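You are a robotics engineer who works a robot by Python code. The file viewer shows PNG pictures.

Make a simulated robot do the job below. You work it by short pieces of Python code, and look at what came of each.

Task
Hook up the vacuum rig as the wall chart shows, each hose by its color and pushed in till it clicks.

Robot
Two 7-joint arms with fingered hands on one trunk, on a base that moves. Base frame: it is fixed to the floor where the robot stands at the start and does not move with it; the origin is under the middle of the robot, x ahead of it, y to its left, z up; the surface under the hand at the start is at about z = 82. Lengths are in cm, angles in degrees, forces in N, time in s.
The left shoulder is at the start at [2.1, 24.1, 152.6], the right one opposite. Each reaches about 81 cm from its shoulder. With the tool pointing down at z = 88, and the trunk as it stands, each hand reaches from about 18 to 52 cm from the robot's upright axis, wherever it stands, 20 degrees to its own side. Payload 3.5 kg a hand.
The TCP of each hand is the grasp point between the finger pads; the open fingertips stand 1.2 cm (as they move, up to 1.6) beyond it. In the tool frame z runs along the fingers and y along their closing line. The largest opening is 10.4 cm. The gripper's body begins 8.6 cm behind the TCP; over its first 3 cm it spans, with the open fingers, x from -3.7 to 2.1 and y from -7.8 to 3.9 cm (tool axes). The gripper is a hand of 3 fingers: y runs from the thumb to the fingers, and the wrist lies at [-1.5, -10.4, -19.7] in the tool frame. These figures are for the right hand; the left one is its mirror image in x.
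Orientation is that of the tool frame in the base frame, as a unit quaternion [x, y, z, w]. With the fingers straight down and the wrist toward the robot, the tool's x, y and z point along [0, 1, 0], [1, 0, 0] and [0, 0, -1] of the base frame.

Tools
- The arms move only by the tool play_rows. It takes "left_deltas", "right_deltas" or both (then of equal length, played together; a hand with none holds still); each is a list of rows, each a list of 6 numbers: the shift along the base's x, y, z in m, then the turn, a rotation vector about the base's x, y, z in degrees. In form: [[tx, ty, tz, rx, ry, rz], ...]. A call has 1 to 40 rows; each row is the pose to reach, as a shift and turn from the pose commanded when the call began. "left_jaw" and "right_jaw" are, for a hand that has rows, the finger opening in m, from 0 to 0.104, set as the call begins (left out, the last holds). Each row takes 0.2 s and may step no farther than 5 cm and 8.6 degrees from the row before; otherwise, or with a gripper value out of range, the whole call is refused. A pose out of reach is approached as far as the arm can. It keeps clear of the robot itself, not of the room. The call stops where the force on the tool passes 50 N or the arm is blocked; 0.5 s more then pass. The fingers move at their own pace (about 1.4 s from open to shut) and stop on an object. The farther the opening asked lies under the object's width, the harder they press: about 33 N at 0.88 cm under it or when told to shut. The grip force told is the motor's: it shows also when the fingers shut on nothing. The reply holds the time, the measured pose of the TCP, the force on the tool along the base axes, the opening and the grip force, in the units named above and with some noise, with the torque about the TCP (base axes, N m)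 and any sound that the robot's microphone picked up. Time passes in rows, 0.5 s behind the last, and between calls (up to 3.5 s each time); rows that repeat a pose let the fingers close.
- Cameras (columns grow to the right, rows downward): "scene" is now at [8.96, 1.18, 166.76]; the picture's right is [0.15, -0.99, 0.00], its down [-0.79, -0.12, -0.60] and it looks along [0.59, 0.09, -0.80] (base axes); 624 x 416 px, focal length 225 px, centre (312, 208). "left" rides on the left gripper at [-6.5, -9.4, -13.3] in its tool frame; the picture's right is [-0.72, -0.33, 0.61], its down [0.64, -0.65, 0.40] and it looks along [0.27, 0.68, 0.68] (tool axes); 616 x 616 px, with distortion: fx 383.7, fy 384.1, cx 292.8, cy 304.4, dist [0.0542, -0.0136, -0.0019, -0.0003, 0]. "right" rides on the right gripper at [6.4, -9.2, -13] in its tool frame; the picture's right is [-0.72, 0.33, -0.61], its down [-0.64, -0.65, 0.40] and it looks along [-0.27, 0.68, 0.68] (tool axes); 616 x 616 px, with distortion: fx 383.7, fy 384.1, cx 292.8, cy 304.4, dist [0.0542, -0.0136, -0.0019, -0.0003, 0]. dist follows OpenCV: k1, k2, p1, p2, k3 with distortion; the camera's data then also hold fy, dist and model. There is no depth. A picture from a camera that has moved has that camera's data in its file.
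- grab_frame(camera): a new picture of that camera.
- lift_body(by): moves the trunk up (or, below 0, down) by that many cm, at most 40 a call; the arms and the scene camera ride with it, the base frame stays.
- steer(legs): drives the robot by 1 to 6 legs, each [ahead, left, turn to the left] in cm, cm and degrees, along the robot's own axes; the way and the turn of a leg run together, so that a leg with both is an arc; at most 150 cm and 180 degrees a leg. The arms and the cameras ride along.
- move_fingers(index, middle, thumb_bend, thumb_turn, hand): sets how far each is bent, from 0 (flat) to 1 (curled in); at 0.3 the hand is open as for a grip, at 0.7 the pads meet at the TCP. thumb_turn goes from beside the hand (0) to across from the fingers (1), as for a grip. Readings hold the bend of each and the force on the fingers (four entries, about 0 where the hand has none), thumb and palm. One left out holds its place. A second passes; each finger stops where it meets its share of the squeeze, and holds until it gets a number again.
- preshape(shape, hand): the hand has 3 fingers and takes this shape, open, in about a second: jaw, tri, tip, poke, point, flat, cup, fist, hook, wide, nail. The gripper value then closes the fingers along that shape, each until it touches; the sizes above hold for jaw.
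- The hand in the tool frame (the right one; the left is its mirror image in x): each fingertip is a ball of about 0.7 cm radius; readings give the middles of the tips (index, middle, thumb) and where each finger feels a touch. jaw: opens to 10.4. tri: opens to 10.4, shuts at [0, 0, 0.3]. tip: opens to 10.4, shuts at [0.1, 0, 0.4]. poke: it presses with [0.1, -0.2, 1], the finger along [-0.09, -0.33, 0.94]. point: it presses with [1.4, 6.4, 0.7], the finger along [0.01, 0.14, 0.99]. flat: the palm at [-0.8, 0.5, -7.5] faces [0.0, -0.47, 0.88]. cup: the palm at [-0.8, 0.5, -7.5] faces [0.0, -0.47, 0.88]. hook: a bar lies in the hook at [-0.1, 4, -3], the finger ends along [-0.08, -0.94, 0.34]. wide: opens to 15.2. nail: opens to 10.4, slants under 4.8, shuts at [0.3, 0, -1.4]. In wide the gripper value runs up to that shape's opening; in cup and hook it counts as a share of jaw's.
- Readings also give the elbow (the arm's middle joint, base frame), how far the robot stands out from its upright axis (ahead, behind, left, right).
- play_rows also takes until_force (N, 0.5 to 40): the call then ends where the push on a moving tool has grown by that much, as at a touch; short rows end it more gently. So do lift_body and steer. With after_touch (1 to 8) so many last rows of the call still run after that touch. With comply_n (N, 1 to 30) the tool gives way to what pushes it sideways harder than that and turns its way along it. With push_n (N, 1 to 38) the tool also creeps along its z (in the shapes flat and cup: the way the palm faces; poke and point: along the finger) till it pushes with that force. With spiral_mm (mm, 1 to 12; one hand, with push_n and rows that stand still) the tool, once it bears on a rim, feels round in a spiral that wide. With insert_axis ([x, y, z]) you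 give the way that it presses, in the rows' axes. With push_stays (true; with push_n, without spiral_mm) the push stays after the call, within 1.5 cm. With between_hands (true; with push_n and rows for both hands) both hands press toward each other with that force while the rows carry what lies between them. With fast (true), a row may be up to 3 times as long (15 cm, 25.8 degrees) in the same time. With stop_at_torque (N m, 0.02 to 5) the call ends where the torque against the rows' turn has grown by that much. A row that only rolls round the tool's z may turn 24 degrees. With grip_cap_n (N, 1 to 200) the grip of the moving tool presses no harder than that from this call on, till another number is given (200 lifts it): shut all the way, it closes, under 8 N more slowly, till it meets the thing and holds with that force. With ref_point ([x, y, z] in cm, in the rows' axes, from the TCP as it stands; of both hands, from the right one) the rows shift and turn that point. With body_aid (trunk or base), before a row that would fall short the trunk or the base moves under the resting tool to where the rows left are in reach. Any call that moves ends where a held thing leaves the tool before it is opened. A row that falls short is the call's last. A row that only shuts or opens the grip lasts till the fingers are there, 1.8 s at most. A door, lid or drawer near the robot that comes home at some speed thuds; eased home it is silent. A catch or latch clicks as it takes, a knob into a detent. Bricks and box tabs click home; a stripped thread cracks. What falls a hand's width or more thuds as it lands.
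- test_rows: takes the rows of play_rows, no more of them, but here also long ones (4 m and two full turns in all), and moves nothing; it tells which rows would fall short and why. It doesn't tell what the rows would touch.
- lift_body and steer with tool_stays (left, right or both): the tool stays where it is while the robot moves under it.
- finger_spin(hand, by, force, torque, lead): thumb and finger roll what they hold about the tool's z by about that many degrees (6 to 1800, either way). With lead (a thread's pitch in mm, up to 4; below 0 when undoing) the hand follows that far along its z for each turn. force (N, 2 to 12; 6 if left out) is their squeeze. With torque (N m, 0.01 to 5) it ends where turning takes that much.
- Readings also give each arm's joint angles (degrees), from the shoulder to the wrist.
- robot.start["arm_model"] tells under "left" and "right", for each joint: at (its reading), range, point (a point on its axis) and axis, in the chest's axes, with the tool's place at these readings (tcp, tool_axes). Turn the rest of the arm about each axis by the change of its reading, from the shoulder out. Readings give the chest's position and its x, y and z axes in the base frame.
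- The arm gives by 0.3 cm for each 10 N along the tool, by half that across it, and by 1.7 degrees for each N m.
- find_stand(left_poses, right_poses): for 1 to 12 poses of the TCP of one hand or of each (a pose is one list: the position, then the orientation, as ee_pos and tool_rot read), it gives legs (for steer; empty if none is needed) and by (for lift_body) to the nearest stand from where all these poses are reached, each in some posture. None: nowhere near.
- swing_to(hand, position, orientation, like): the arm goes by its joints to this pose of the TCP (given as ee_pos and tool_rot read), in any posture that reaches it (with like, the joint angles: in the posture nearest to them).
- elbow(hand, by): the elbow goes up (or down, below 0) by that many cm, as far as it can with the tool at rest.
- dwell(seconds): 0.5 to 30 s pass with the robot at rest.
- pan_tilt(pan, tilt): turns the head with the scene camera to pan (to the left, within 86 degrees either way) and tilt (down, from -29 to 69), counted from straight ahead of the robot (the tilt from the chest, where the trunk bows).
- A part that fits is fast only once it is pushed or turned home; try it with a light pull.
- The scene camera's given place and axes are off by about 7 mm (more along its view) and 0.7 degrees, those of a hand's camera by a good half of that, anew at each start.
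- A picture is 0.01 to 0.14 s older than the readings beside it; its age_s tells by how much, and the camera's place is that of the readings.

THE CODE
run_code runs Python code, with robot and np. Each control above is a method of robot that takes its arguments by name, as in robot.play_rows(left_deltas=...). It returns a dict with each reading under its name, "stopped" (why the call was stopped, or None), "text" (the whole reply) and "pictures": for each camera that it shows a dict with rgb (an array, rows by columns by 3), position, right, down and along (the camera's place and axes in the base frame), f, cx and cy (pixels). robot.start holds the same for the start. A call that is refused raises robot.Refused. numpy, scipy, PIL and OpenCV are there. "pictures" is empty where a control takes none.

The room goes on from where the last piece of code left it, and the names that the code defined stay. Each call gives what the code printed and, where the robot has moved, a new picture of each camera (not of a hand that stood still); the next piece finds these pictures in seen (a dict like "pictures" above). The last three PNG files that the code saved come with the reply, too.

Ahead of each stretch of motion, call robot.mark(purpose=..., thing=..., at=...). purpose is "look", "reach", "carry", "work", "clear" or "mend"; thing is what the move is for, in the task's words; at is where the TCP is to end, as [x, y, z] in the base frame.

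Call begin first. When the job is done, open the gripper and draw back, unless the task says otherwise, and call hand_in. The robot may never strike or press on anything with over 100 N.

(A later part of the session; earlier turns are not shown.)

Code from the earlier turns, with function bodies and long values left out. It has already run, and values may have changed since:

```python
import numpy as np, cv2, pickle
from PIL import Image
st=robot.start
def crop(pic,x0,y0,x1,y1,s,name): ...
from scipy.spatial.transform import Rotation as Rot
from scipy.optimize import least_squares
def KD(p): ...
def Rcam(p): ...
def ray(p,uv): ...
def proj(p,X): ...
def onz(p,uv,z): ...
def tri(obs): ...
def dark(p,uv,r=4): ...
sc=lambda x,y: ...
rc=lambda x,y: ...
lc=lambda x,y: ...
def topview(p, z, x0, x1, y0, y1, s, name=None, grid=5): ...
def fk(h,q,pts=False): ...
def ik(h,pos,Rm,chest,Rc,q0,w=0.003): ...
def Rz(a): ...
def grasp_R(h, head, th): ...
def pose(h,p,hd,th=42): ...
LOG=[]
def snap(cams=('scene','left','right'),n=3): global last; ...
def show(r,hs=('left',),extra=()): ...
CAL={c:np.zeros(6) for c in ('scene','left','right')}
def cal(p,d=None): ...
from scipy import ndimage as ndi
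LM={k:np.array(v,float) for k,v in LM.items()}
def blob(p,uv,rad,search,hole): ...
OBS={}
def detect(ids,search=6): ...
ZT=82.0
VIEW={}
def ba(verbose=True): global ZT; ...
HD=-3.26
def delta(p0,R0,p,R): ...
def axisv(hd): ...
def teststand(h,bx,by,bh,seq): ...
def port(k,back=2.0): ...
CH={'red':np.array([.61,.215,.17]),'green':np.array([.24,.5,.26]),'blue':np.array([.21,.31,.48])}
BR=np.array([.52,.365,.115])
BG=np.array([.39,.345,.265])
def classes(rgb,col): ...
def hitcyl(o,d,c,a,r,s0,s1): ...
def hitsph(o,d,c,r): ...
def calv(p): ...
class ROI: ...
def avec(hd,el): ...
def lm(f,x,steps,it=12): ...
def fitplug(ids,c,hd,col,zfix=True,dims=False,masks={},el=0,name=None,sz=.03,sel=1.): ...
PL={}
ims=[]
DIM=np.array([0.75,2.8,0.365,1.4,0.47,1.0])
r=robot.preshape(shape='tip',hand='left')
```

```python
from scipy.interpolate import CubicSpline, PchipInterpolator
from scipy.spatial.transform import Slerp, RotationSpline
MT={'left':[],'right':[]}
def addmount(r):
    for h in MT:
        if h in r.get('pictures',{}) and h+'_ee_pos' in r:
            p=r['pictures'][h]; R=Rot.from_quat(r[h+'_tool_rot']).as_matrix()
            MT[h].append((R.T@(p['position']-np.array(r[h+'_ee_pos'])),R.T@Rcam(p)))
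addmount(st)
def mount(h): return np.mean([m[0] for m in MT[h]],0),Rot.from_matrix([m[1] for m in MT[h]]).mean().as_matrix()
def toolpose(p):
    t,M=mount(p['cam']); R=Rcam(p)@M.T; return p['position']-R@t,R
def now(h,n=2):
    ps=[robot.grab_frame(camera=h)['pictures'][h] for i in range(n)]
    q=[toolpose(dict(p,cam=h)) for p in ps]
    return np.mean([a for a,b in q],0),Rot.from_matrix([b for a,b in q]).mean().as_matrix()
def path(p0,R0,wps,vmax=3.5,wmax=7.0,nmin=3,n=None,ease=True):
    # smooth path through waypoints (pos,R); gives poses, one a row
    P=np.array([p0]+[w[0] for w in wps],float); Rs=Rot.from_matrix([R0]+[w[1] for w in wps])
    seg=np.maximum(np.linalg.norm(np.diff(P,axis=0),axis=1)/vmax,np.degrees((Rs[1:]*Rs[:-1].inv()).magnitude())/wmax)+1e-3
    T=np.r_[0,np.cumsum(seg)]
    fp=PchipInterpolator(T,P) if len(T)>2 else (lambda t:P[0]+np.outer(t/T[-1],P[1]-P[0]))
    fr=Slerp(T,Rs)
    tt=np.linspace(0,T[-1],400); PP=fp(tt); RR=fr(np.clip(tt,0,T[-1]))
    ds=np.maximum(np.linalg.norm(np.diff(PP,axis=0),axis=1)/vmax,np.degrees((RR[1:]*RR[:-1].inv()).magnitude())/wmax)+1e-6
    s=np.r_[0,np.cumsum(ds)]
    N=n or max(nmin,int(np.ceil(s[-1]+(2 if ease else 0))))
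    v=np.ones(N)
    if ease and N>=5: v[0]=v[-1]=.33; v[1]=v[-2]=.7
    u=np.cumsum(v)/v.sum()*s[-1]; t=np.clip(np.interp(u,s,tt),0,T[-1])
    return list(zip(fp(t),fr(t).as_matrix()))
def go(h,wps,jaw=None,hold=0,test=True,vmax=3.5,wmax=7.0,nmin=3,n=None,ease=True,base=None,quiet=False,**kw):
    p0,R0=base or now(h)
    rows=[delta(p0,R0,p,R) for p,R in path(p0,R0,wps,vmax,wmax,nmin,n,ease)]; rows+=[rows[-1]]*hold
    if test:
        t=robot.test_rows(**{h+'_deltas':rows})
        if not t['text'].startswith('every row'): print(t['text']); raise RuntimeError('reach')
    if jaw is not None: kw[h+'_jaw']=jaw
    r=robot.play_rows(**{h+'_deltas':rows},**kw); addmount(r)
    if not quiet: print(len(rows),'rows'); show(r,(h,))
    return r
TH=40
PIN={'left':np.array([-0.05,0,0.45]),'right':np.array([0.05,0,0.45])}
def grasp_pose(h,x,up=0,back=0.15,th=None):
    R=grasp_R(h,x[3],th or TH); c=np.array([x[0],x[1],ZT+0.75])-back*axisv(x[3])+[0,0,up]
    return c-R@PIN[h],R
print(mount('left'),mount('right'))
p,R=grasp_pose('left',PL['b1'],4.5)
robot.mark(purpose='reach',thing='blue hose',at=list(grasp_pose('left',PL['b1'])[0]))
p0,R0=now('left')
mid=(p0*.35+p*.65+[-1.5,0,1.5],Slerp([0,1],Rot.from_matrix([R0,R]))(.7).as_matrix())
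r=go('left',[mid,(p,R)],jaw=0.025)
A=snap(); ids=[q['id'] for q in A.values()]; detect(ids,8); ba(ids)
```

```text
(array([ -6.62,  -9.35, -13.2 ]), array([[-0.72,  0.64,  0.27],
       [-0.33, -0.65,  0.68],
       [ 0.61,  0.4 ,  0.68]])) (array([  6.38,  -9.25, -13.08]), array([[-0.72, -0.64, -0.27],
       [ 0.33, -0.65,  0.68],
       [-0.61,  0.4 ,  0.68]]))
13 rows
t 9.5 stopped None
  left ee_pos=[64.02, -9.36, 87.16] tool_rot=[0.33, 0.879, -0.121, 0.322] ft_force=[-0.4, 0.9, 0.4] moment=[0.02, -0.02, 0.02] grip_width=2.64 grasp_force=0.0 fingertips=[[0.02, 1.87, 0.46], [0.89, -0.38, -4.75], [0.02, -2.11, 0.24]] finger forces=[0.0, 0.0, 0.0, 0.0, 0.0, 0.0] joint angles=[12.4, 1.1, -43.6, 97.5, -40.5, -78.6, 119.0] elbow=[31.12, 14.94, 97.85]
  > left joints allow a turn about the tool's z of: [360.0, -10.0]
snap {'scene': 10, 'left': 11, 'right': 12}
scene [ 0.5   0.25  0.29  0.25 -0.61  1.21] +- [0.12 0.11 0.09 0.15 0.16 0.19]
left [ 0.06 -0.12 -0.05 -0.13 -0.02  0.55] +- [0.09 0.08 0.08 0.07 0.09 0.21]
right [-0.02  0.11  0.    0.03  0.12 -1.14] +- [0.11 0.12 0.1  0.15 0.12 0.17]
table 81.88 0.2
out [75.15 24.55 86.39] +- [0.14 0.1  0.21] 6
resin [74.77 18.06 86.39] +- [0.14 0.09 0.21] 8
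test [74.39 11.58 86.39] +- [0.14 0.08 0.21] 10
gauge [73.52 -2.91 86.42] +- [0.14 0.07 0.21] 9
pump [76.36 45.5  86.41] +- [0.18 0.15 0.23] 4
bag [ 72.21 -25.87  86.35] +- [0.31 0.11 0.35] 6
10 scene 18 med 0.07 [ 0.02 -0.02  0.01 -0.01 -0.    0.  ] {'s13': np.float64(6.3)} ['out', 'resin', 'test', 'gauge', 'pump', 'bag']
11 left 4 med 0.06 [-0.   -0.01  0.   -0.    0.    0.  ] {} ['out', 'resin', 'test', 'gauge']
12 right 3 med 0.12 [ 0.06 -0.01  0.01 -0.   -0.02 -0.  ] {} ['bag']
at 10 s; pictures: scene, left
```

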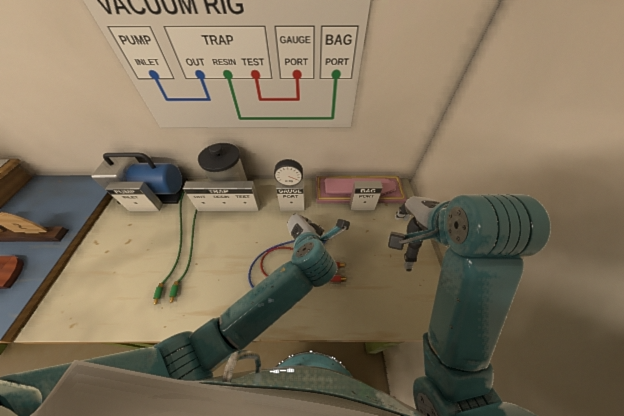

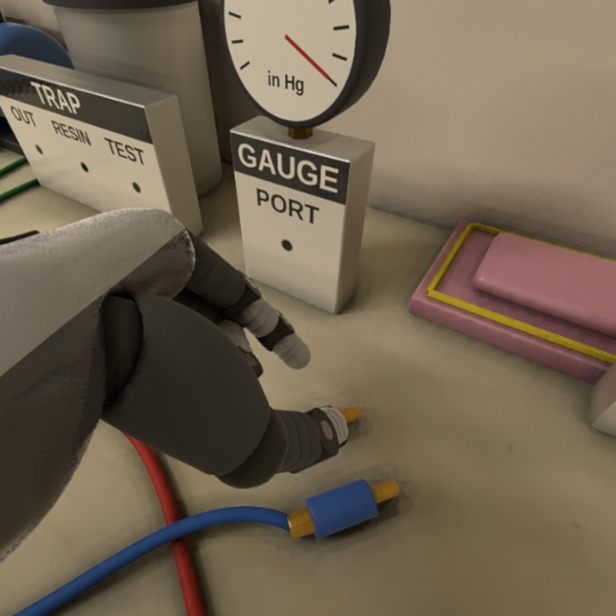

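```python
def polymask(pts):
    m=np.zeros((616,616),np.uint8);cv2.fillPoly(m,[np.array(pts,np.int32)],1);return m.astype(float)
m11=polymask([(200,380),(325,400),(342,404),(343,425),(350,440),(320,470),(200,490)])
x2,i2=fitplug([11],PL['b2'][:3],PL['b2'][3],'blue');print(x2)
x2,i2=fitplug([5,8,11],PL['b2'][:3],PL['b2'][3],'blue',sz=.3);print(x2)
x1,i1=fitplug([5,8,11],PL['b1'][:3],PL['b1'][3],'blue',masks={11:m11},sz=.3);print(x1)
Image.fromarray(np.vstack([i1,i2])).save('a.png')
def overlay_tips(p,tips,box,s,name,pts=()):
    t,R=toolpose(p) if p['cam']=='left' or len(tips)==0 or tips is None else toolpose(p)
    pc=calv(p); x0,y0,x1,y1=box
    im=cv2.resize(p['rgb'][y0:y1,x0:x1],None,fx=s,fy=s,interpolation=cv2.INTER_CUBIC)
    for X,rad in [(t+R@np.array(v),.7) for v in tips]+list(pts):
        uv=proj(pc,X); rr=p['f']*rad/((X-pc['position'])@pc['along'])
        cv2.circle(im,(int((uv[0]-x0+.5)*s),int((uv[1]-y0+.5)*s)),int(rr*s),(255,0,0),1)
    Image.fromarray(im).save(name)
overlay_tips(LOG[11],r['left_fingertips'],(190,280,420,550),4,'b.png')
Image.fromarray(LOG[12]['rgb']).save('c.png')
```

```text
[ 61.98 -12.47  82.66 -42.53   3.01]
[ 61.96 -12.47  82.7  -42.33   2.13]
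[ 64.57  -9.45  82.75 -41.97   0.35]
at 10 s; pictures: a.png, b.png, c.png
```

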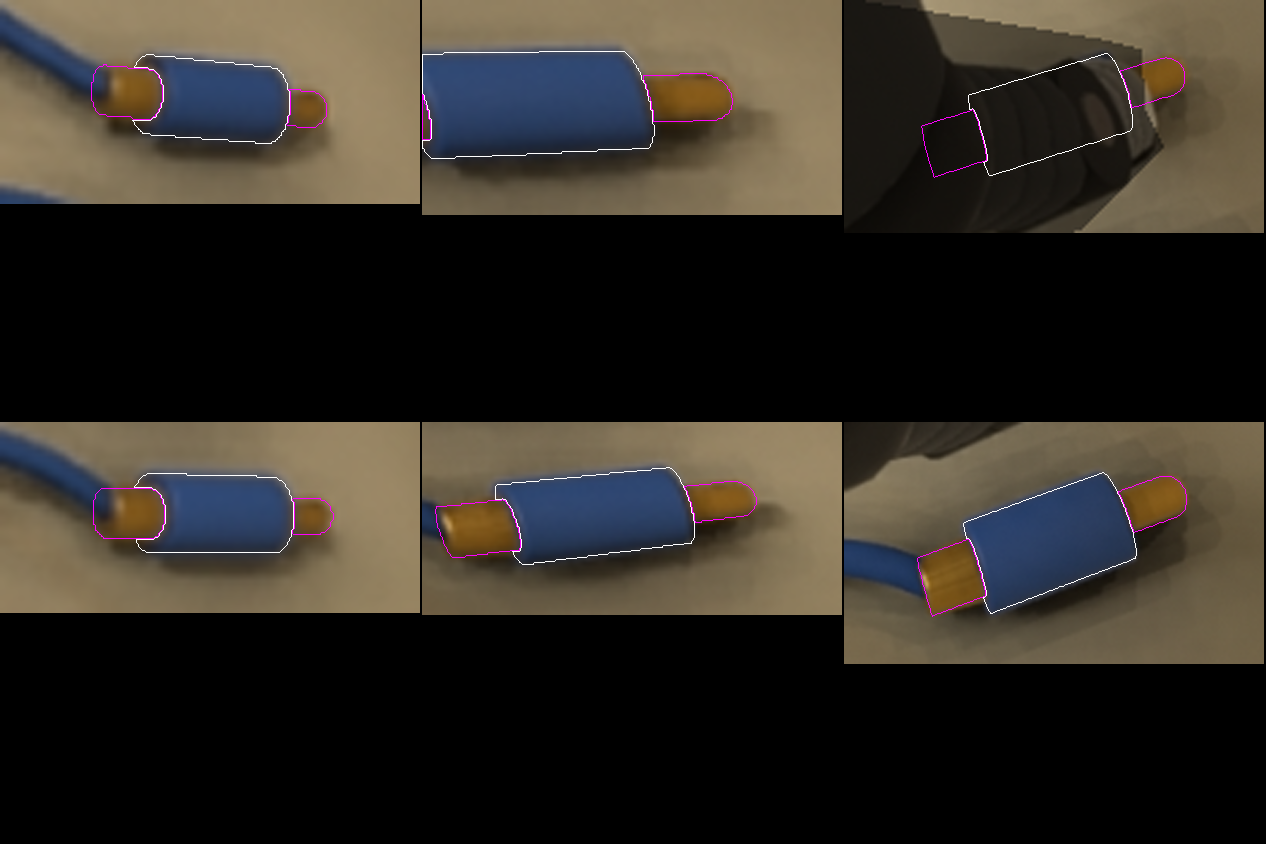

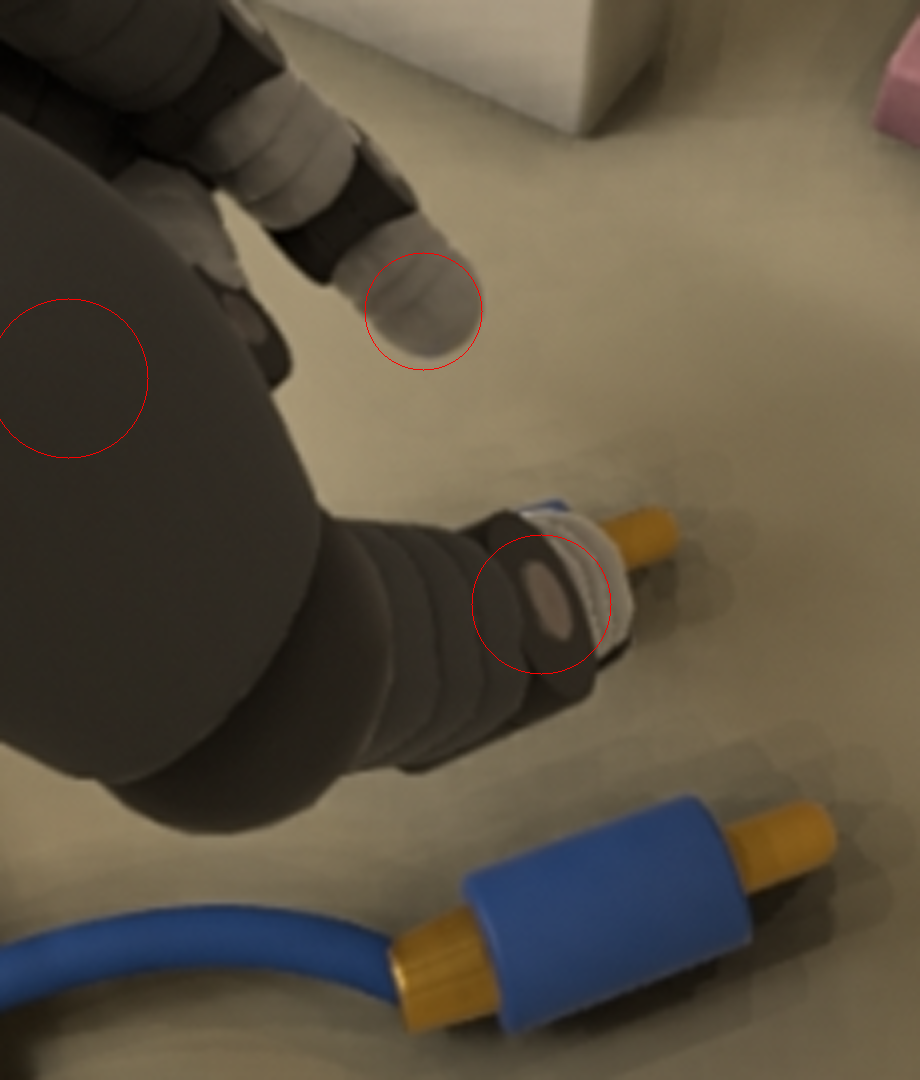

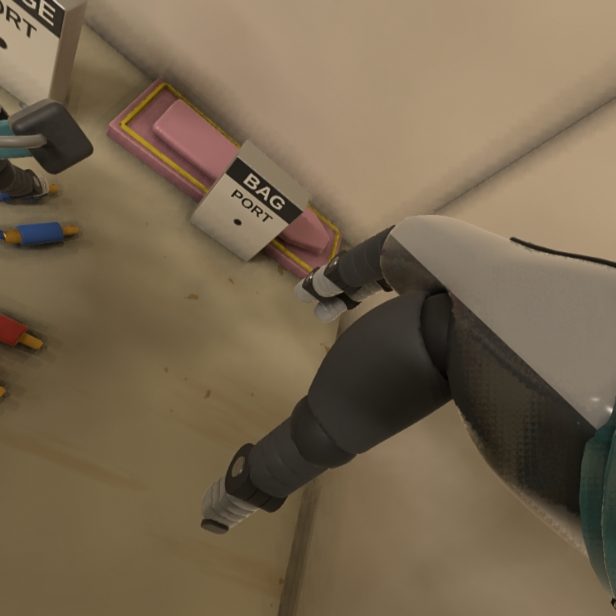

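```python
crop(LOG[12],0,140,90,230,10,'a.png')
t,R=toolpose(LOG[11]); print(t)
def in_tool_x(p,uv,x):
    t,R=toolpose(p); o,d=ray(calv(p),uv); o=R.T@(o-t); d=R.T@d; return o+d*(x-o[0])/d[0]
for x in (-.7,-.9,-1.1): print('thumb disc',x,in_tool_x(LOG[11],(326.5,429.5),x))
print('index tip',in_tool_x(LOG[11],(296,355),0.0),'dip',in_tool_x(LOG[11],(276,333),-.1),'pip',in_tool_x(LOG[11],(244,296),-.25))
print('thumb mid joint',in_tool_x(LOG[11],(243,447),0))
print('open: disc',in_tool_x(LOG[9],(355,491),-.9),'tip',in_tool_x(LOG[9],(379,540),0),'mid',in_tool_x(LOG[9],(262,455),0))
crop(LOG[9],230,400,430,600,5,'b.png')
```

```text
[64.   -9.4  87.11]
thumb disc -0.7 [-0.7  -2.8  -1.08]
thumb disc -0.9 [-0.9  -3.01 -1.5 ]
thumb disc -1.1 [-1.1  -3.23 -1.91]
index tip [-0.    2.05  0.59] dip [-0.1   2.84 -0.65] pip [-0.25  4.21 -2.47]
thumb mid joint [ 0.   -3.72 -4.94]
open: disc [-0.9  -5.11 -1.38] tip [ 0.   -6.08  0.68] mid [ 0.   -3.84 -4.2 ]
at 10 s; pictures: a.png, b.png
```

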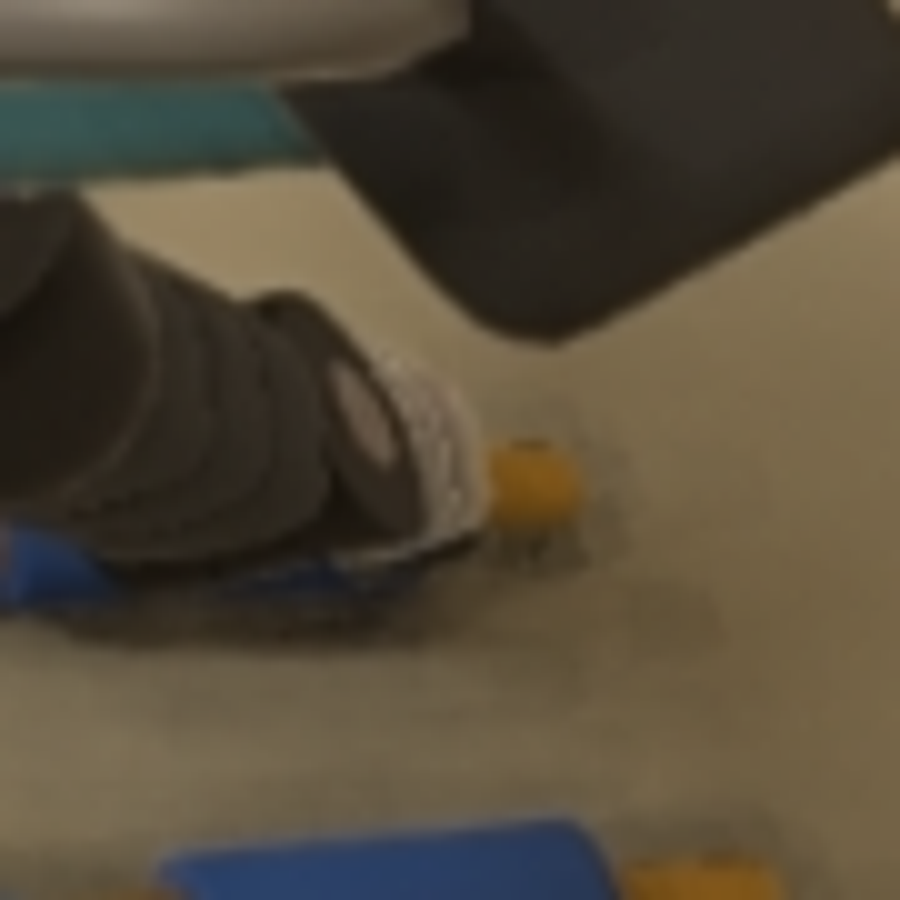

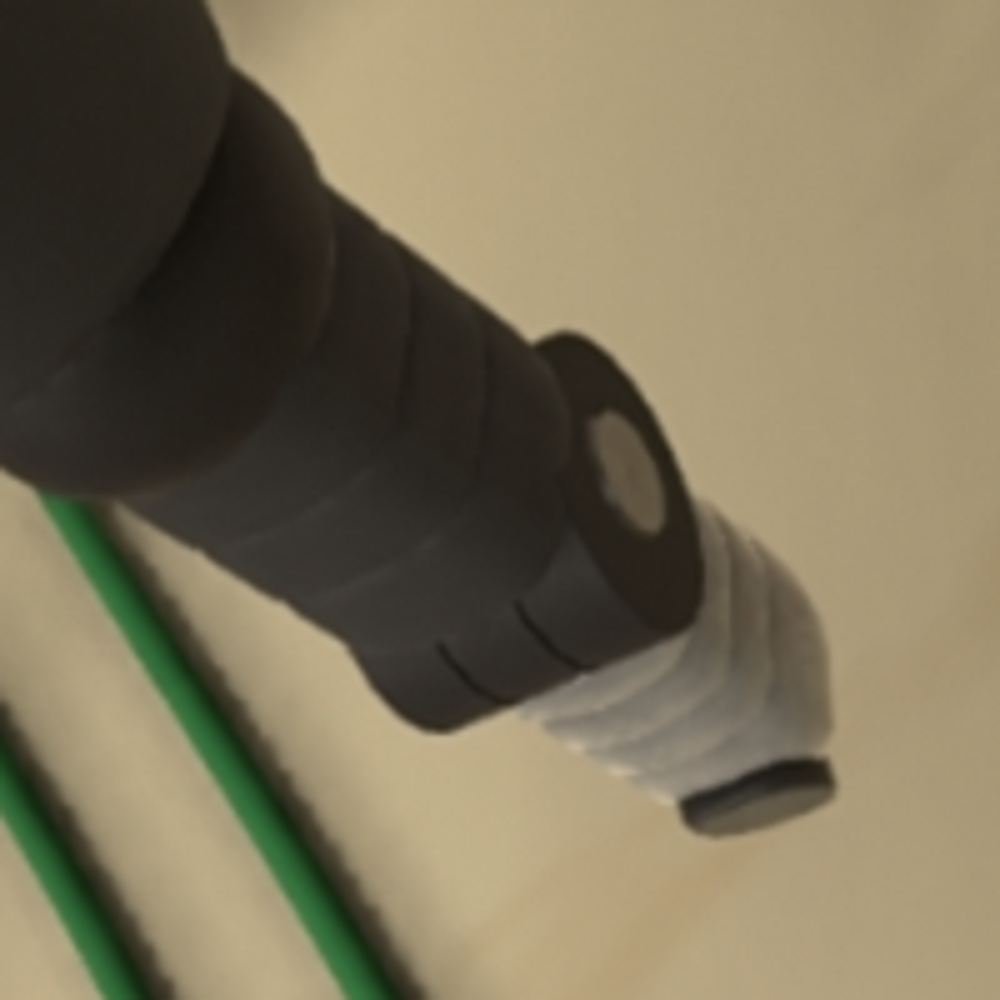

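```python
PL['b1']=x1; PL['b2']=x2
PIN={'left':np.array([0,-0.1,0.38]),'right':np.array([0,-0.1,0.38])}
def descend(h,p,R,above=0.5,below=0.45,step=.1,uf=2.5):
    p0,R0=now(h)
    ps=path(p0,R0,[(p+[0,0,above],R)],vmax=1.2,nmin=2,ease=False)
    ps+=[(p+[0,0,above-step*(i+1)],R) for i in range(int(round((above+below)/step)))]
    r=robot.play_rows(**{h+'_deltas':[delta(p0,R0,a,b) for a,b in ps]},until_force=uf); addmount(r); show(r,(h,))
    t,Rr=now(h,3); tips=np.array(r[h+'_fingertips'])@Rr.T+t; print('tips',tips)
    return r
p,R=grasp_pose('left',PL['b1'])
print(p)
r=descend('left',p+0.08*R[:,1],R)
```

```text
[64.34 -9.11 82.92]
t 12.8 stopped stopped in row 11 (left hand): the force on the tool changed by as much as was asked; the commanded pose now lies on the row's line, as far along as the tool got
  left ee_pos=[64.37, -8.97, 83.24] tool_rot=[0.336, 0.878, -0.12, 0.319] ft_force=[-1.5, -0.7, 2.4] moment=[-0.09, 0.02, -0.05] grip_width=2.3 grasp_force=0.1 fingertips=[[0.02, 1.87, 0.46], [0.89, -0.38, -4.75], [-0.04, -2.06, 0.48]] finger forces=[0.0, 0.0, 0.1, 0.0, 2.2, 0.0] joint angles=[11.8, 1.6, -43.2, 90.3, -41.8, -72.2, 123.3] elbow=[30.76, 15.0, 98.11]
  > left joints allow a turn about the tool's z of: [200.0, -10.0]
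  > stopped in row 11 (left hand): the force on the tool changed by as much as was asked; the commanded pose now lies on the row's line, as far along as the tool got
tips [[ 65.89  -7.87  82.83]
 [ 61.39  -6.9   86.26]
 [ 63.31 -10.84  82.83]]
at 13 s; pictures: scene, left
```

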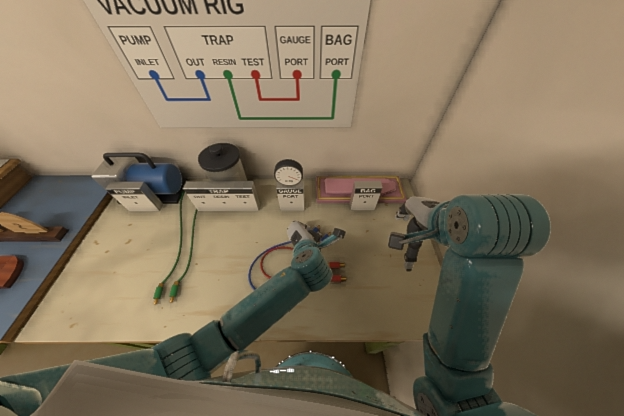

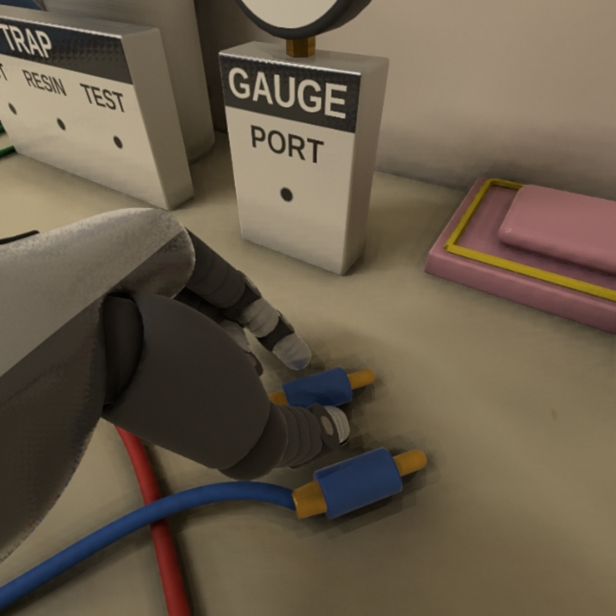

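```python
print(r['text'])
A=snap(('left',)); i=A['left']['id']; detect([i],6); ba([i])
m=polymask([(200,380),(268,398),(275,405),(325,402),(342,406),(352,425),(350,440),(320,458),(200,490)])
xa,ia=fitplug([i],PL['b1'][:3],PL['b1'][3],'blue',masks={i:m});print(xa)
xb,ib=fitplug([i],PL['b2'][:3],PL['b2'][3],'blue',masks={i:m});print(xb)
Image.fromarray(np.hstack([ia,ib])).save('a.png')
```

```text
time: 12.8
left_ee_pos: [64.37, -8.97, 83.24]
left_tool_rot: [0.336, 0.878, -0.12, 0.319]
left_ft_force: [-1.5, -0.7, 2.4]
left_moment: [-0.09, 0.02, -0.05]
left_grip_width: 2.3
left_grasp_force: 0.1
left_shape: tip
left_bend: [0.6, 0.93, 0.62, 1.0]
left_finger forces: [0.0, 0.0, 0.1, 0.0, 2.2, 0.0]
left_fingertips: [[0.02, 1.87, 0.46], [0.89, -0.38, -4.75], [-0.04, -2.06, 0.48]]
left_touch: [-, -, [0.51, -2.23, 1.21]]
left_joint angles: [11.8, 1.6, -43.2, 90.3, -41.8, -72.2, 123.3]
left_elbow: [30.76, 15.0, 98.11]
right_ee_pos: [50.75, -26.88, 101.02]
right_tool_rot: [0.777, 0.629, -0.014, -0.018]
right_ft_force: [0.4, -0.2, -0.5]
right_moment: [0.0, 0.0, -0.01]
right_grip_width: 10.36
right_grasp_force: 0.0
right_shape: jaw
right_bend: [0.3, 0.3, 0.3, 0.97]
right_finger forces: [0.0, 0.0, 0.1, 0.0, 0.0, 0.1]
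right_fingertips: [[0.64, 5.83, 0.37], [-1.12, 5.92, 0.36], [0.0, -5.83, 0.22]]
right_joint angles: [15.0, -6.8, -17.0, 136.9, -14.2, -114.9, 7.1]
right_elbow: [23.99, -26.99, 99.03]
left joints allow a turn about the tool's z of: [200.0, -10.0]
trunk travel left (down, up): [-37.2, 38.2]
robot x, y, heading: [15.77, -4.8, -11.9]
stands out: [50.7, 24.0, 30.7, 29.9]
chest position: [18.32, -5.56, 127.71]
chest axes: [[0.9755, -0.2063, -0.0768], [0.2069, 0.9784, 0.0], [0.0751, -0.0159, 0.997]]
head pan, tilt: [8.7, 53.3]
stopped in row 11 (left hand): the force on the tool changed by as much as was asked; the commanded pose now lies on the row's line, as far along as the tool got
snap {'left': 13}
scene [ 0.5   0.25  0.29  0.25 -0.65  1.2 ] +- [0.11 0.11 0.09 0.15 0.16 0.19]
left [ 0.07 -0.1  -0.05 -0.17 -0.05  0.56] +- [0.09 0.08 0.08 0.07 0.09 0.21]
right [-0.02  0.12  0.01  0.05  0.09 -1.13] +- [0.11 0.12 0.1  0.15 0.12 0.17]
table 81.89 0.2
out [75.21 24.55 86.4 ] +- [0.14 0.09 0.2 ] 7
resin [74.83 18.06 86.4 ] +- [0.13 0.09 0.2 ] 9
test [74.45 11.58 86.4 ] +- [0.13 0.08 0.2 ] 11
gauge [73.58 -2.92 86.43] +- [0.13 0.07 0.21] 10
pump [76.42 45.51 86.42] +- [0.18 0.14 0.23] 4
bag [ 72.26 -25.88  86.36] +- [0.31 0.11 0.35] 6
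13 left 4 med 0.08 [-0.01 -0.05 -0.03 -0.03  0.   -0.  ] {} ['out', 'resin', 'test', 'gauge']
[ 64.76  -9.45  82.62 -43.03   1.54]
[ 62.09 -12.48  82.62 -42.34   2.65]
at 13 s; pictures: a.png
```

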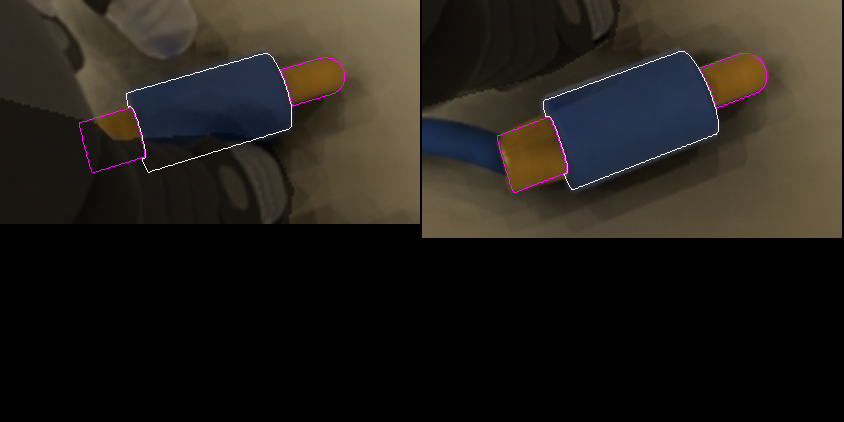

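```python
import inspect
def show(r,hs=('left',),extra=()):
    print('t',r['time'],'stopped',r['stopped'])
    for h in hs:
        print(' ',h,*['%s=%s'%(k,r.get(h+'_'+k)) for k in ('ee_pos','ft_force','moment','grip_width','grasp_force','fingertips','touch','finger forces','joint angles','elbow')])
    for l in r['text'].split('\n'):
        if not l.startswith(('left_','right_','time','head pan','trunk travel','chest','stands','robot x','stopped in','left joints allow','right joints allow')) or l.startswith(tuple(extra) or ('@',)): print('  >',l)
def ba(verbose=True,brief=False):
    global ZT
    cnt={}
    for (i,k) in OBS: cnt[k]=cnt.get(k,0)+1
    keys=[k for k in LM if cnt.get(k,0)>=1]; cams=list(CAL); ids=sorted({i for i,k in OBS})
    x0=np.r_[np.concatenate([CAL[c] for c in cams]),ZT,np.concatenate([LM[k] for k in keys]),np.concatenate([VIEW.get(i,np.zeros(6)) for i in ids])]
    L0={k:LM[k].copy() for k in keys}; n0=19+3*len(keys)
    per={i:[k for (j,k) in OBS if j==i] for i in ids}
    def f(x):
        C={c:x[6*j:6*j+6] for j,c in enumerate(cams)}; P={k:x[19+3*j:22+3*j] for j,k in enumerate(keys)}; r=[]
        for j,i in enumerate(ids):
            p=LOG[i]; v=x[n0+6*j:n0+6*j+6]; pc=cal(p,C[p['cam']]+v)
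            e=(proj(pc,[P[k] for k in per[i]]).reshape(-1,2)-[OBS[(i,k)] for k in per[i]]).ravel()/0.3
            r.append(np.sign(e)*np.sqrt(4*np.log1p(e*e/4)))
            r.append(v/np.array([.06]*3+[.03]*3))
        for c in cams: r.append(C[c]/(np.array([.45]*3+[.45,.45,.8]) if c=='scene' else np.array([.28]*3+[.28,.28,.6])))
        for k in keys:
            r.append((P[k]-L0[k])/5)
            if k[0]=='s': r.append([(P[k][2]-x[18])/.02])
        r.append([(x[18]-82)/.03])
        r.append([(P[k][2]-P['resin'][2])/.01 for k in ('out','test')]+[(P[k][2]-P['resin'][2])/.1 for k in ('pump','gauge','bag')]); r.append((P['out']+P['test']-2*P['resin'])/.01)
        return np.concatenate(r)
    s=least_squares(f,x0,max_nfev=12,ftol=1e-4); x=s.x
    sd=np.sqrt(np.diag(np.linalg.inv(s.jac.T@s.jac)))
    for j,c in enumerate(cams):
        CAL[c]=x[6*j:6*j+6]
        if not brief: print(c,CAL[c],'+-',sd[6*j:6*j+6])
    ZT=x[18]
    for j,k in enumerate(keys):
        LM[k]=x[19+3*j:22+3*j]
        if k[0]!='s' and (not brief or k in brief): print(k,LM[k],'+-',sd[19+3*j:22+3*j],cnt[k])
    for j,i in enumerate(ids):
        VIEW[i]=x[n0+6*j:n0+6*j+6]; pc=cal(LOG[i],CAL[LOG[i]['cam']]+VIEW[i])
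        e={k:np.linalg.norm(proj(pc,LM[k])-OBS[(i,k)]) for k in per[i]}
        if verbose is True or (verbose and i in verbose): print(i,LOG[i]['cam'],len(e),'med %.2f'%np.median(list(e.values())),VIEW[i],{k:round(float(v),1) for k,v in e.items() if v>1},[k for k in e if k[0]!='s'])
ba(False)
robot.mark(purpose='reach',thing='blue hose',at=[64.4,-9.0,83.25])
r=robot.play_rows(left_deltas=[[0,0,0.0003,0,0,0]],left_jaw=0.0); addmount(r); show(r)
A=snap(('left',))
crop(A['left'],230,310,430,510,5,'a.png')
```

```text
scene [ 0.5   0.26  0.3   0.25 -0.66  1.12] +- [0.1  0.09 0.09 0.13 0.15 0.11]
left [ 0.07 -0.11 -0.04 -0.19 -0.08  0.48] +- [0.08 0.07 0.07 0.06 0.06 0.09]
right [-0.04  0.13  0.01  0.1   0.08 -1.23] +- [0.1  0.12 0.09 0.12 0.11 0.09]
out [75.16 24.52 86.5 ] +- [0.07 0.06 0.05] 7
resin [74.78 18.04 86.5 ] +- [0.07 0.06 0.05] 9
test [74.4  11.55 86.5 ] +- [0.06 0.05 0.05] 11
gauge [73.52 -2.93 86.52] +- [0.06 0.05 0.05] 10
pump [76.38 45.48 86.51] +- [0.11 0.1  0.08] 4
bag [ 72.17 -25.89  86.5 ] +- [0.13 0.07 0.1 ] 6
t 13.9 stopped None
  left ee_pos=[64.37, -8.98, 83.27] ft_force=[-0.2, -1.1, 1.7] moment=[-0.04, 0.01, -0.01] grip_width=1.23 grasp_force=19.6 fingertips=[[-0.16, 1.24, 0.26], [0.91, -0.41, -4.95], [-0.07, -1.14, 0.32]] touch=[[0.01, 0.77, 0.39], None, [-0.11, -0.68, 0.25]] finger forces=[21.0, 0.0, 0.0, 0.1, 21.3, 0.0] joint angles=[11.9, 1.5, -43.2, 90.2, -41.9, -72.2, 123.4] elbow=[30.76, 15.0, 98.11]
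snap {'left': 14}
at 14 s; pictures: scene, left, a.png
```

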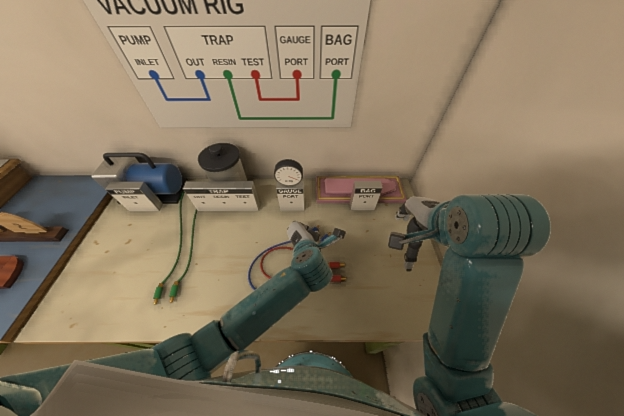

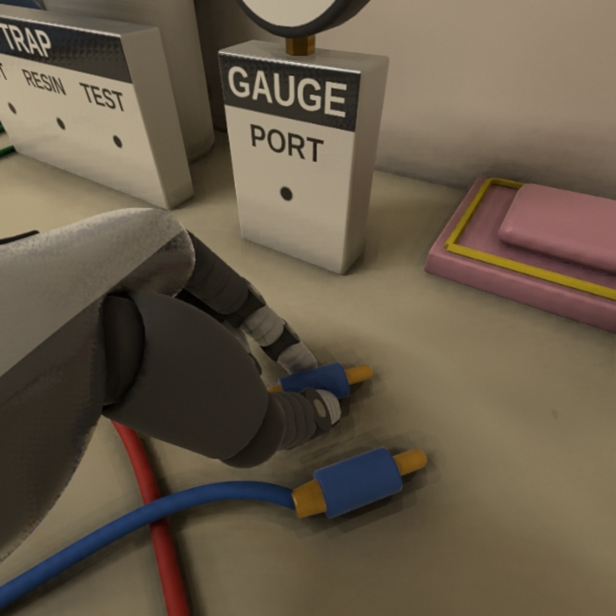

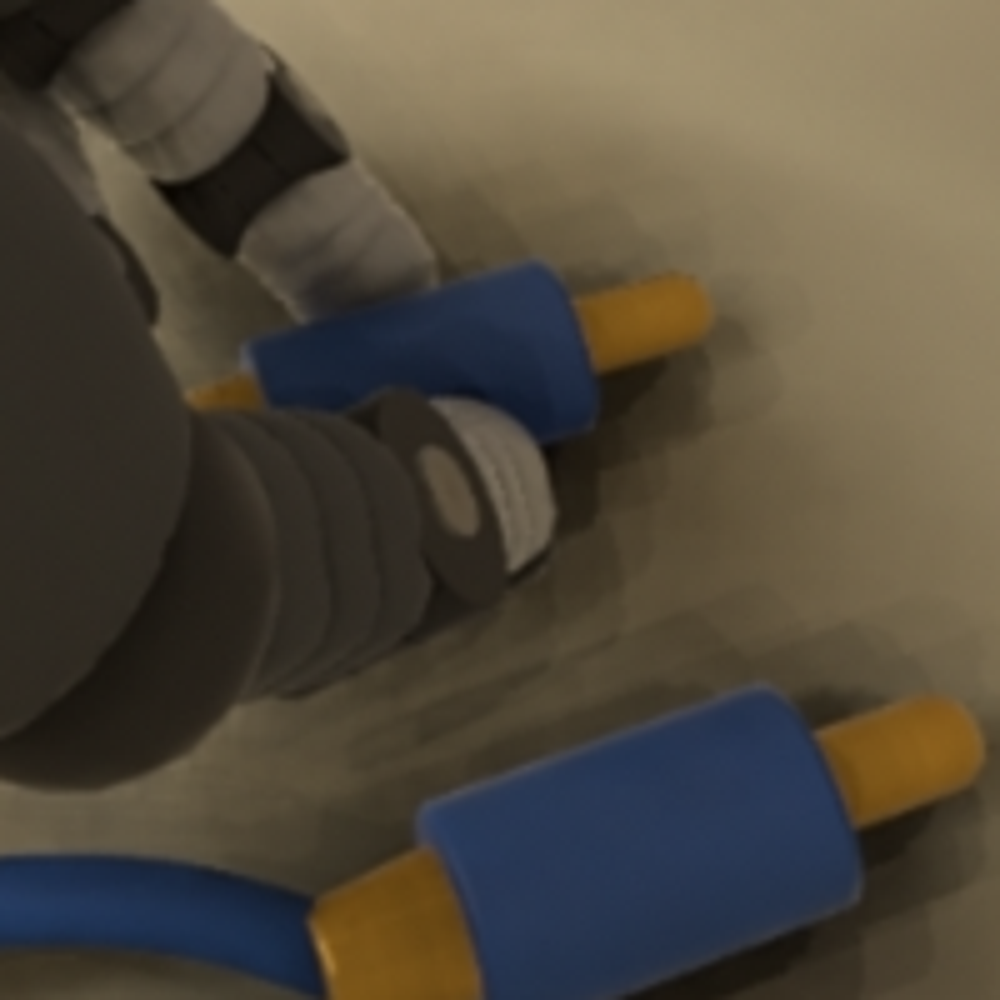

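```python
THM={'left':polymask([(200,380),(266,394),(272,392),(298,392),(306,387),(326,389),(336,397),(343,410),(340,425),(320,440),(200,490)])}
def fit_in_hand(h,i,col,c0=None,a0=None,tips=None,name='a.png',mask=None,sy=.03):
    # plug pose in the tool frame; its axis lies midway between the two tips
    p=LOG[i]; t,R=toolpose(p); Rg=grasp_R(h,0,TH) # tool axes in a frame whose x is the nominal plug axis
    B=R@Rg.T
    c0=np.array([0,0,-.4] if c0 is None else c0,float); a0=(0,0) if a0 is None else a0
    roi=ROI(p,t+B@c0,B@avec(*a0),col,mask=THM[h] if mask is None else mask)
    mid=Rg@((np.array(tips[0])+np.array(tips[2]))/2)
    def f(x,sig):
        a=avec(x[3],x[4]); q=x[:3]+a*((mid-x[:3])@a)
        return np.r_[roi.res(t+B@x[:3],B@a,DIM,sig),(q[1]-mid[1])/sy*.5]
    x=lm(f,np.r_[c0,a0],[.02,.02,.02,.7,.7])
    Image.fromarray(roi.vis(t+B@x[:3],B@avec(x[3],x[4]),DIM,700)).save(name)
    print('in hand',x,'pinch',mid,'world centre',t+B@x[:3],'tip',t+B@(x[:3]+2.8*avec(x[3],x[4])))
    return x
xh=fit_in_hand('left',14,'blue',[.5,0,-.5],tips=r['left_fingertips'])
robot.mark(purpose='carry',thing='blue hose',at=list(port('out',4.5)))
t,R=now('left')
r=go('left',[(t+[-.5,1.0,4.0],R)],vmax=1.3)
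A=snap(('left',)); i=A['left']['id']
xh=fit_in_hand('left',i,'blue',xh[:3],xh[3:],tips=r['left_fingertips'],name='b.png')
```

```text
in hand [ 0.45  0.12 -0.36 -1.73  1.8 ] pinch [ 0.27  0.05 -0.15] world centre [64.73 -9.25 82.69] tip [ 66.77 -11.17  82.78]
6 rows
t 15.7 stopped None
  left ee_pos=[64.03, -8.01, 87.18] ft_force=[0.2, -0.3, -0.2] moment=[0.01, 0.03, 0.0] grip_width=1.21 grasp_force=14.8 fingertips=[[-0.12, 1.17, 0.4], [0.84, -0.15, -5.77], [-0.03, -1.22, 0.29]] touch=[[0.05, 0.78, 0.42], None, [-0.02, -0.76, 0.36]] finger forces=[13.5, 0.0, 0.1, 0.0, 13.5, 0.1] joint angles=[13.1, 5.3, -45.4, 100.3, -37.7, -80.1, 119.8] elbow=[32.04, 17.4, 97.91]
snap {'left': 15}
in hand [ 0.41  0.13 -0.42 -2.49  2.01] pinch [ 0.28 -0.03 -0.22] world centre [64.38 -8.18 86.78] tip [ 66.38 -10.13  86.87]
at 16 s; pictures: scene, left, a.png, b.png
```

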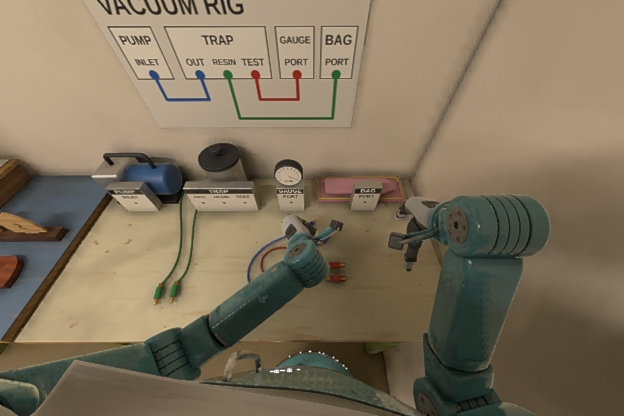

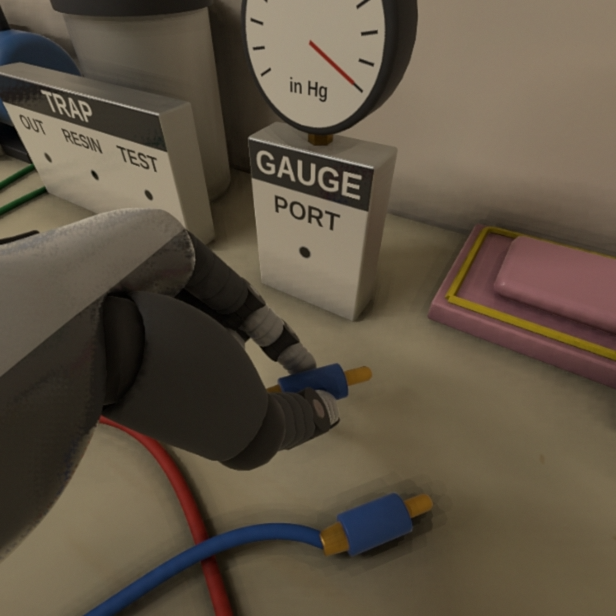

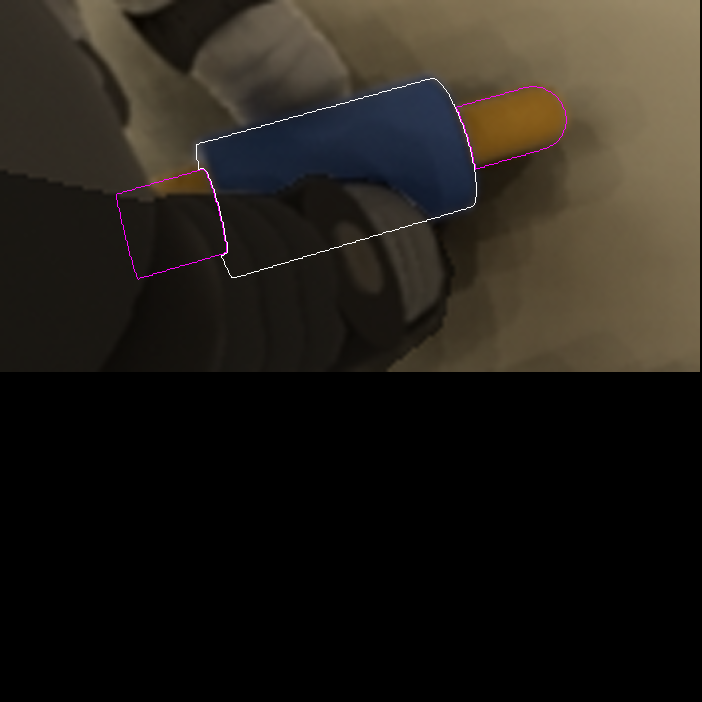

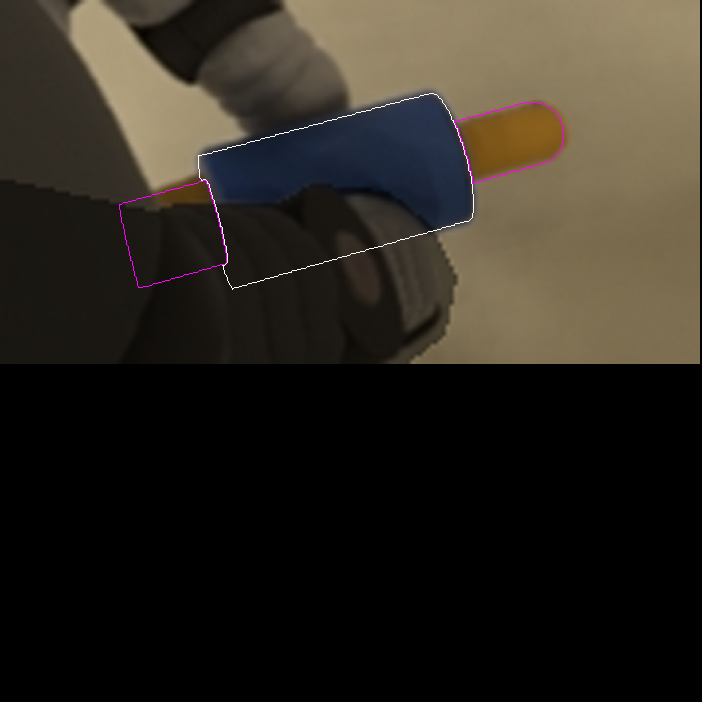

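```python
def fit_in_hand(h,i,col,x0,rd,name='a.png',mask=None,sy=.01,sel=.15,el0=0,vis=True):
    p=LOG[i]; t,R=toolpose(p); Rg=grasp_R(h,0,TH); B=R@Rg.T
    x0=np.array(x0,float)
    roi=ROI(p,t+B@x0[:3],B@avec(*x0[3:]),col,mask=THM[h] if mask is None else mask)
    tips=rd[h+'_fingertips']; tc=rd.get(h+'_touch')
    mid=Rg@((np.array(tips[0])+np.array(tips[2]))/2)+[0,.03 if h=='left' else -.03,0]
    def f(x,sig):
        a=avec(x[3],x[4]); q=x[:3]+a*((mid-x[:3])@a)
        return np.r_[roi.res(t+B@x[:3],B@a,DIM,sig),(q[1]-mid[1])/sy*.5,(x[4]-el0)/sel*.5]
    x=lm(f,x0,[.02,.02,.02,.7,.7])
    if vis: Image.fromarray(roi.vis(t+B@x[:3],B@avec(x[3],x[4]),DIM,600)[:420]).save(name)
    print('in hand',x,'pinch',mid,'world centre',t+B@x[:3],'tip',t+B@(x[:3]+2.8*avec(x[3],x[4])))
    return x
def plug_pose(h,xh,tip,hd=None):
    # tool pose that puts the plug's tip at tip, its axis level along hd
    hd=HD if hd is None else hd
    Rg=grasp_R(h,0,TH); Q=Rz(xh[3])@Rot.from_euler('y',-xh[4],degrees=True).as_matrix()
    B=Rz(hd)@Q.T
    return np.array(tip)-B@(xh[:3]+2.8*avec(xh[3],xh[4])),B@Rg
xh=fit_in_hand('left',15,'blue',xh,r)
ax=axisv(HD)
p,R=plug_pose('left',xh,LM['out']-1.0*ax); t0,R0=now('left'); sl=Slerp([0,1],Rot.from_matrix([R0,R]))
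print(p)
robot.mark(purpose='carry',thing='blue hose',at=list(p))
r=go('left',[([63.8,4,89.5],sl(.45).as_matrix()),([65.5,19,89],sl(.9).as_matrix()),(p-2.5*ax+[0,-.3,.2],R),(p,R)],vmax=3.0)
A=snap(); ids=[q['id'] for q in A.values()]; detect(ids[:2],5); ba(ids[:2],brief=['out'])
xh=fit_in_hand('left',A['left']['id'],'blue',xh,r)
```

```text
in hand [ 0.35  0.02 -0.25 -1.12  0.05] pinch [ 0.28  0.   -0.22] world centre [64.26 -8.22 86.95] tip [ 66.31 -10.12  86.94]
[71.02 24.73 86.75]
15 rows
t 19.1 stopped None
  left ee_pos=[70.96, 24.85, 86.78] ft_force=[0.1, 0.1, 0.2] moment=[0.0, -0.02, 0.02] grip_width=1.15 grasp_force=14.8 fingertips=[[-0.12, 1.17, 0.4], [0.9, -0.19, -6.02], [-0.22, -1.22, 0.26]] touch=[[-0.05, 0.86, 0.35], None, [-0.08, -0.71, 0.29]] finger forces=[13.1, 0.0, 0.0, 0.1, 12.9, 0.1] joint angles=[7.8, 23.8, -14.9, 100.9, -26.5, -84.7, 130.7] elbow=[32.05, 27.81, 100.08]
snap {'scene': 16, 'left': 17, 'right': 18}
out [75.17 24.49 86.5 ] +- [0.04 0.04 0.04] 8
16 scene 18 med 0.09 [ 0.02 -0.03  0.   -0.   -0.   -0.  ] {} ['resin', 'test', 'gauge', 'pump', 'bag']
17 left 4 med 0.11 [-0.02  0.03  0.01  0.01  0.01  0.02] {} ['out', 'resin', 'pump']
in hand [ 0.47  0.03 -0.18  4.68 -0.02] pinch [ 0.34  0.   -0.14] world centre [71.46 24.62 86.55] tip [74.26 24.75 86.54]
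at 19 s; pictures: scene, left, a.png
```

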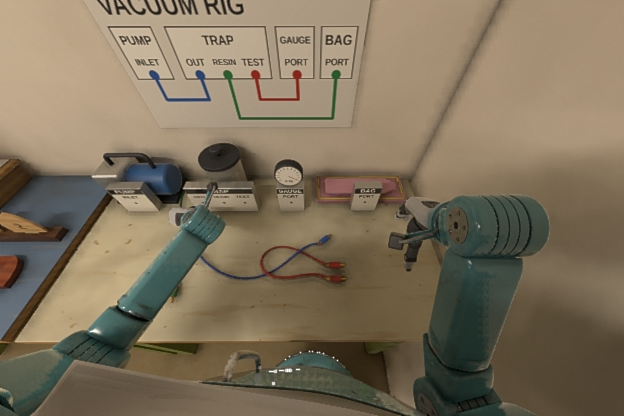

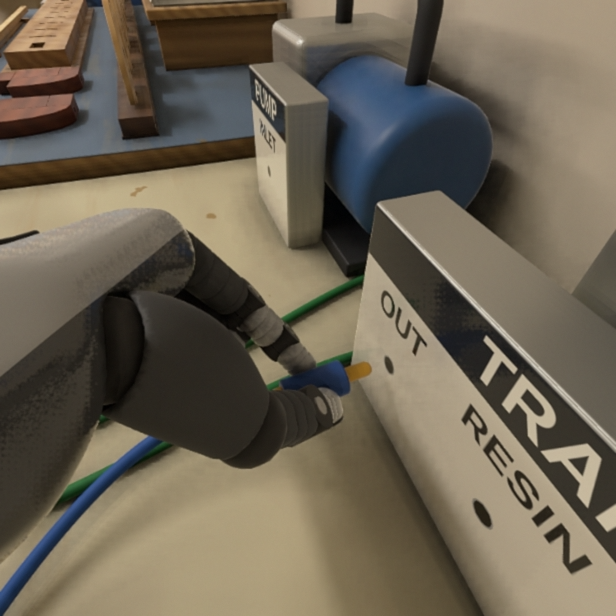

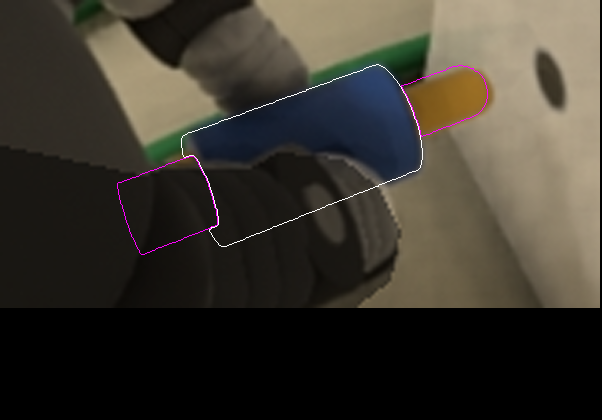

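```python
def othermask(p,col):
    c=p['rgb'].astype(float)+1; c/=c.sum(-1,keepdims=True); r_,g_,b_=c[...,0],c[...,1],c[...,2]
    M={'green':(g_>r_+.03)&(g_>b_+.04),'blue':(b_>g_+.03)&(b_>r_+.03),'red':(r_>.47)&(g_<.29)}
    m=np.zeros(r_.shape,bool)
    for k in M:
        if k!=col: m|=ndi.binary_opening(M[k],iterations=1)
    return ndi.binary_dilation(m,iterations=1).astype(float)
def fih(h,i,col,x0,rd,**k): return fit_in_hand(h,i,col,x0,rd,mask=np.maximum(THM[h],othermask(LOG[i],col)),**k)
xh=fih('left',17,'blue',[.4,0,-.25,-1,0],r)
def aim_pic(h,i,xh,k,name='b.png',s=7):
    p=LOG[i]; pc=calv(p); t,R=toolpose(p); B=R@grasp_R(h,0,TH).T; a=B@avec(*xh[3:]); tip=t+B@xh[:3]+2.8*a
    d=LM[k]-tip; print('hole from tip: along %.2f left %.2f up %.2f'%(d@ax,d@np.cross([0,0,1],ax),d[2]),'plug heading %.1f pitch %.1f'%(np.degrees(np.arctan2(a[1],a[0])),np.degrees(np.arcsin(a[2]))))
    c=proj(pc,tip); x0,y0=int(c[0]-70),int(c[1]-50)
    im=cv2.resize(p['rgb'][y0:y0+100,x0:x0+140],None,fx=s,fy=s,interpolation=cv2.INTER_CUBIC)
    f=lambda X:tuple(((proj(pc,X)-[x0,y0]+.5)*s).astype(int).tolist())
    cv2.line(im,f(tip-5*a),f(tip+a*(d@ax)/(a@ax)),(255,255,0),1)
    u=np.cross([0,0,1],ax); ring=[f(LM[k]+.4*(np.cos(w)*u+np.sin(w)*np.array([0,0,1]))) for w in np.linspace(0,6.28,30)]
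    cv2.polylines(im,[np.array(ring)],True,(255,0,0),1); Image.fromarray(im).save(name)
aim_pic('left',17,xh,'out')
```

```text
in hand [ 0.46  0.02 -0.17  4.27 -0.04] pinch [ 0.34  0.   -0.14] world centre [71.44 24.62 86.57] tip [74.24 24.72 86.55]
hole from tip: along 0.94 left -0.18 up -0.06 plug heading 2.2 pitch -0.3
at 19 s; pictures: a.png, b.png
```

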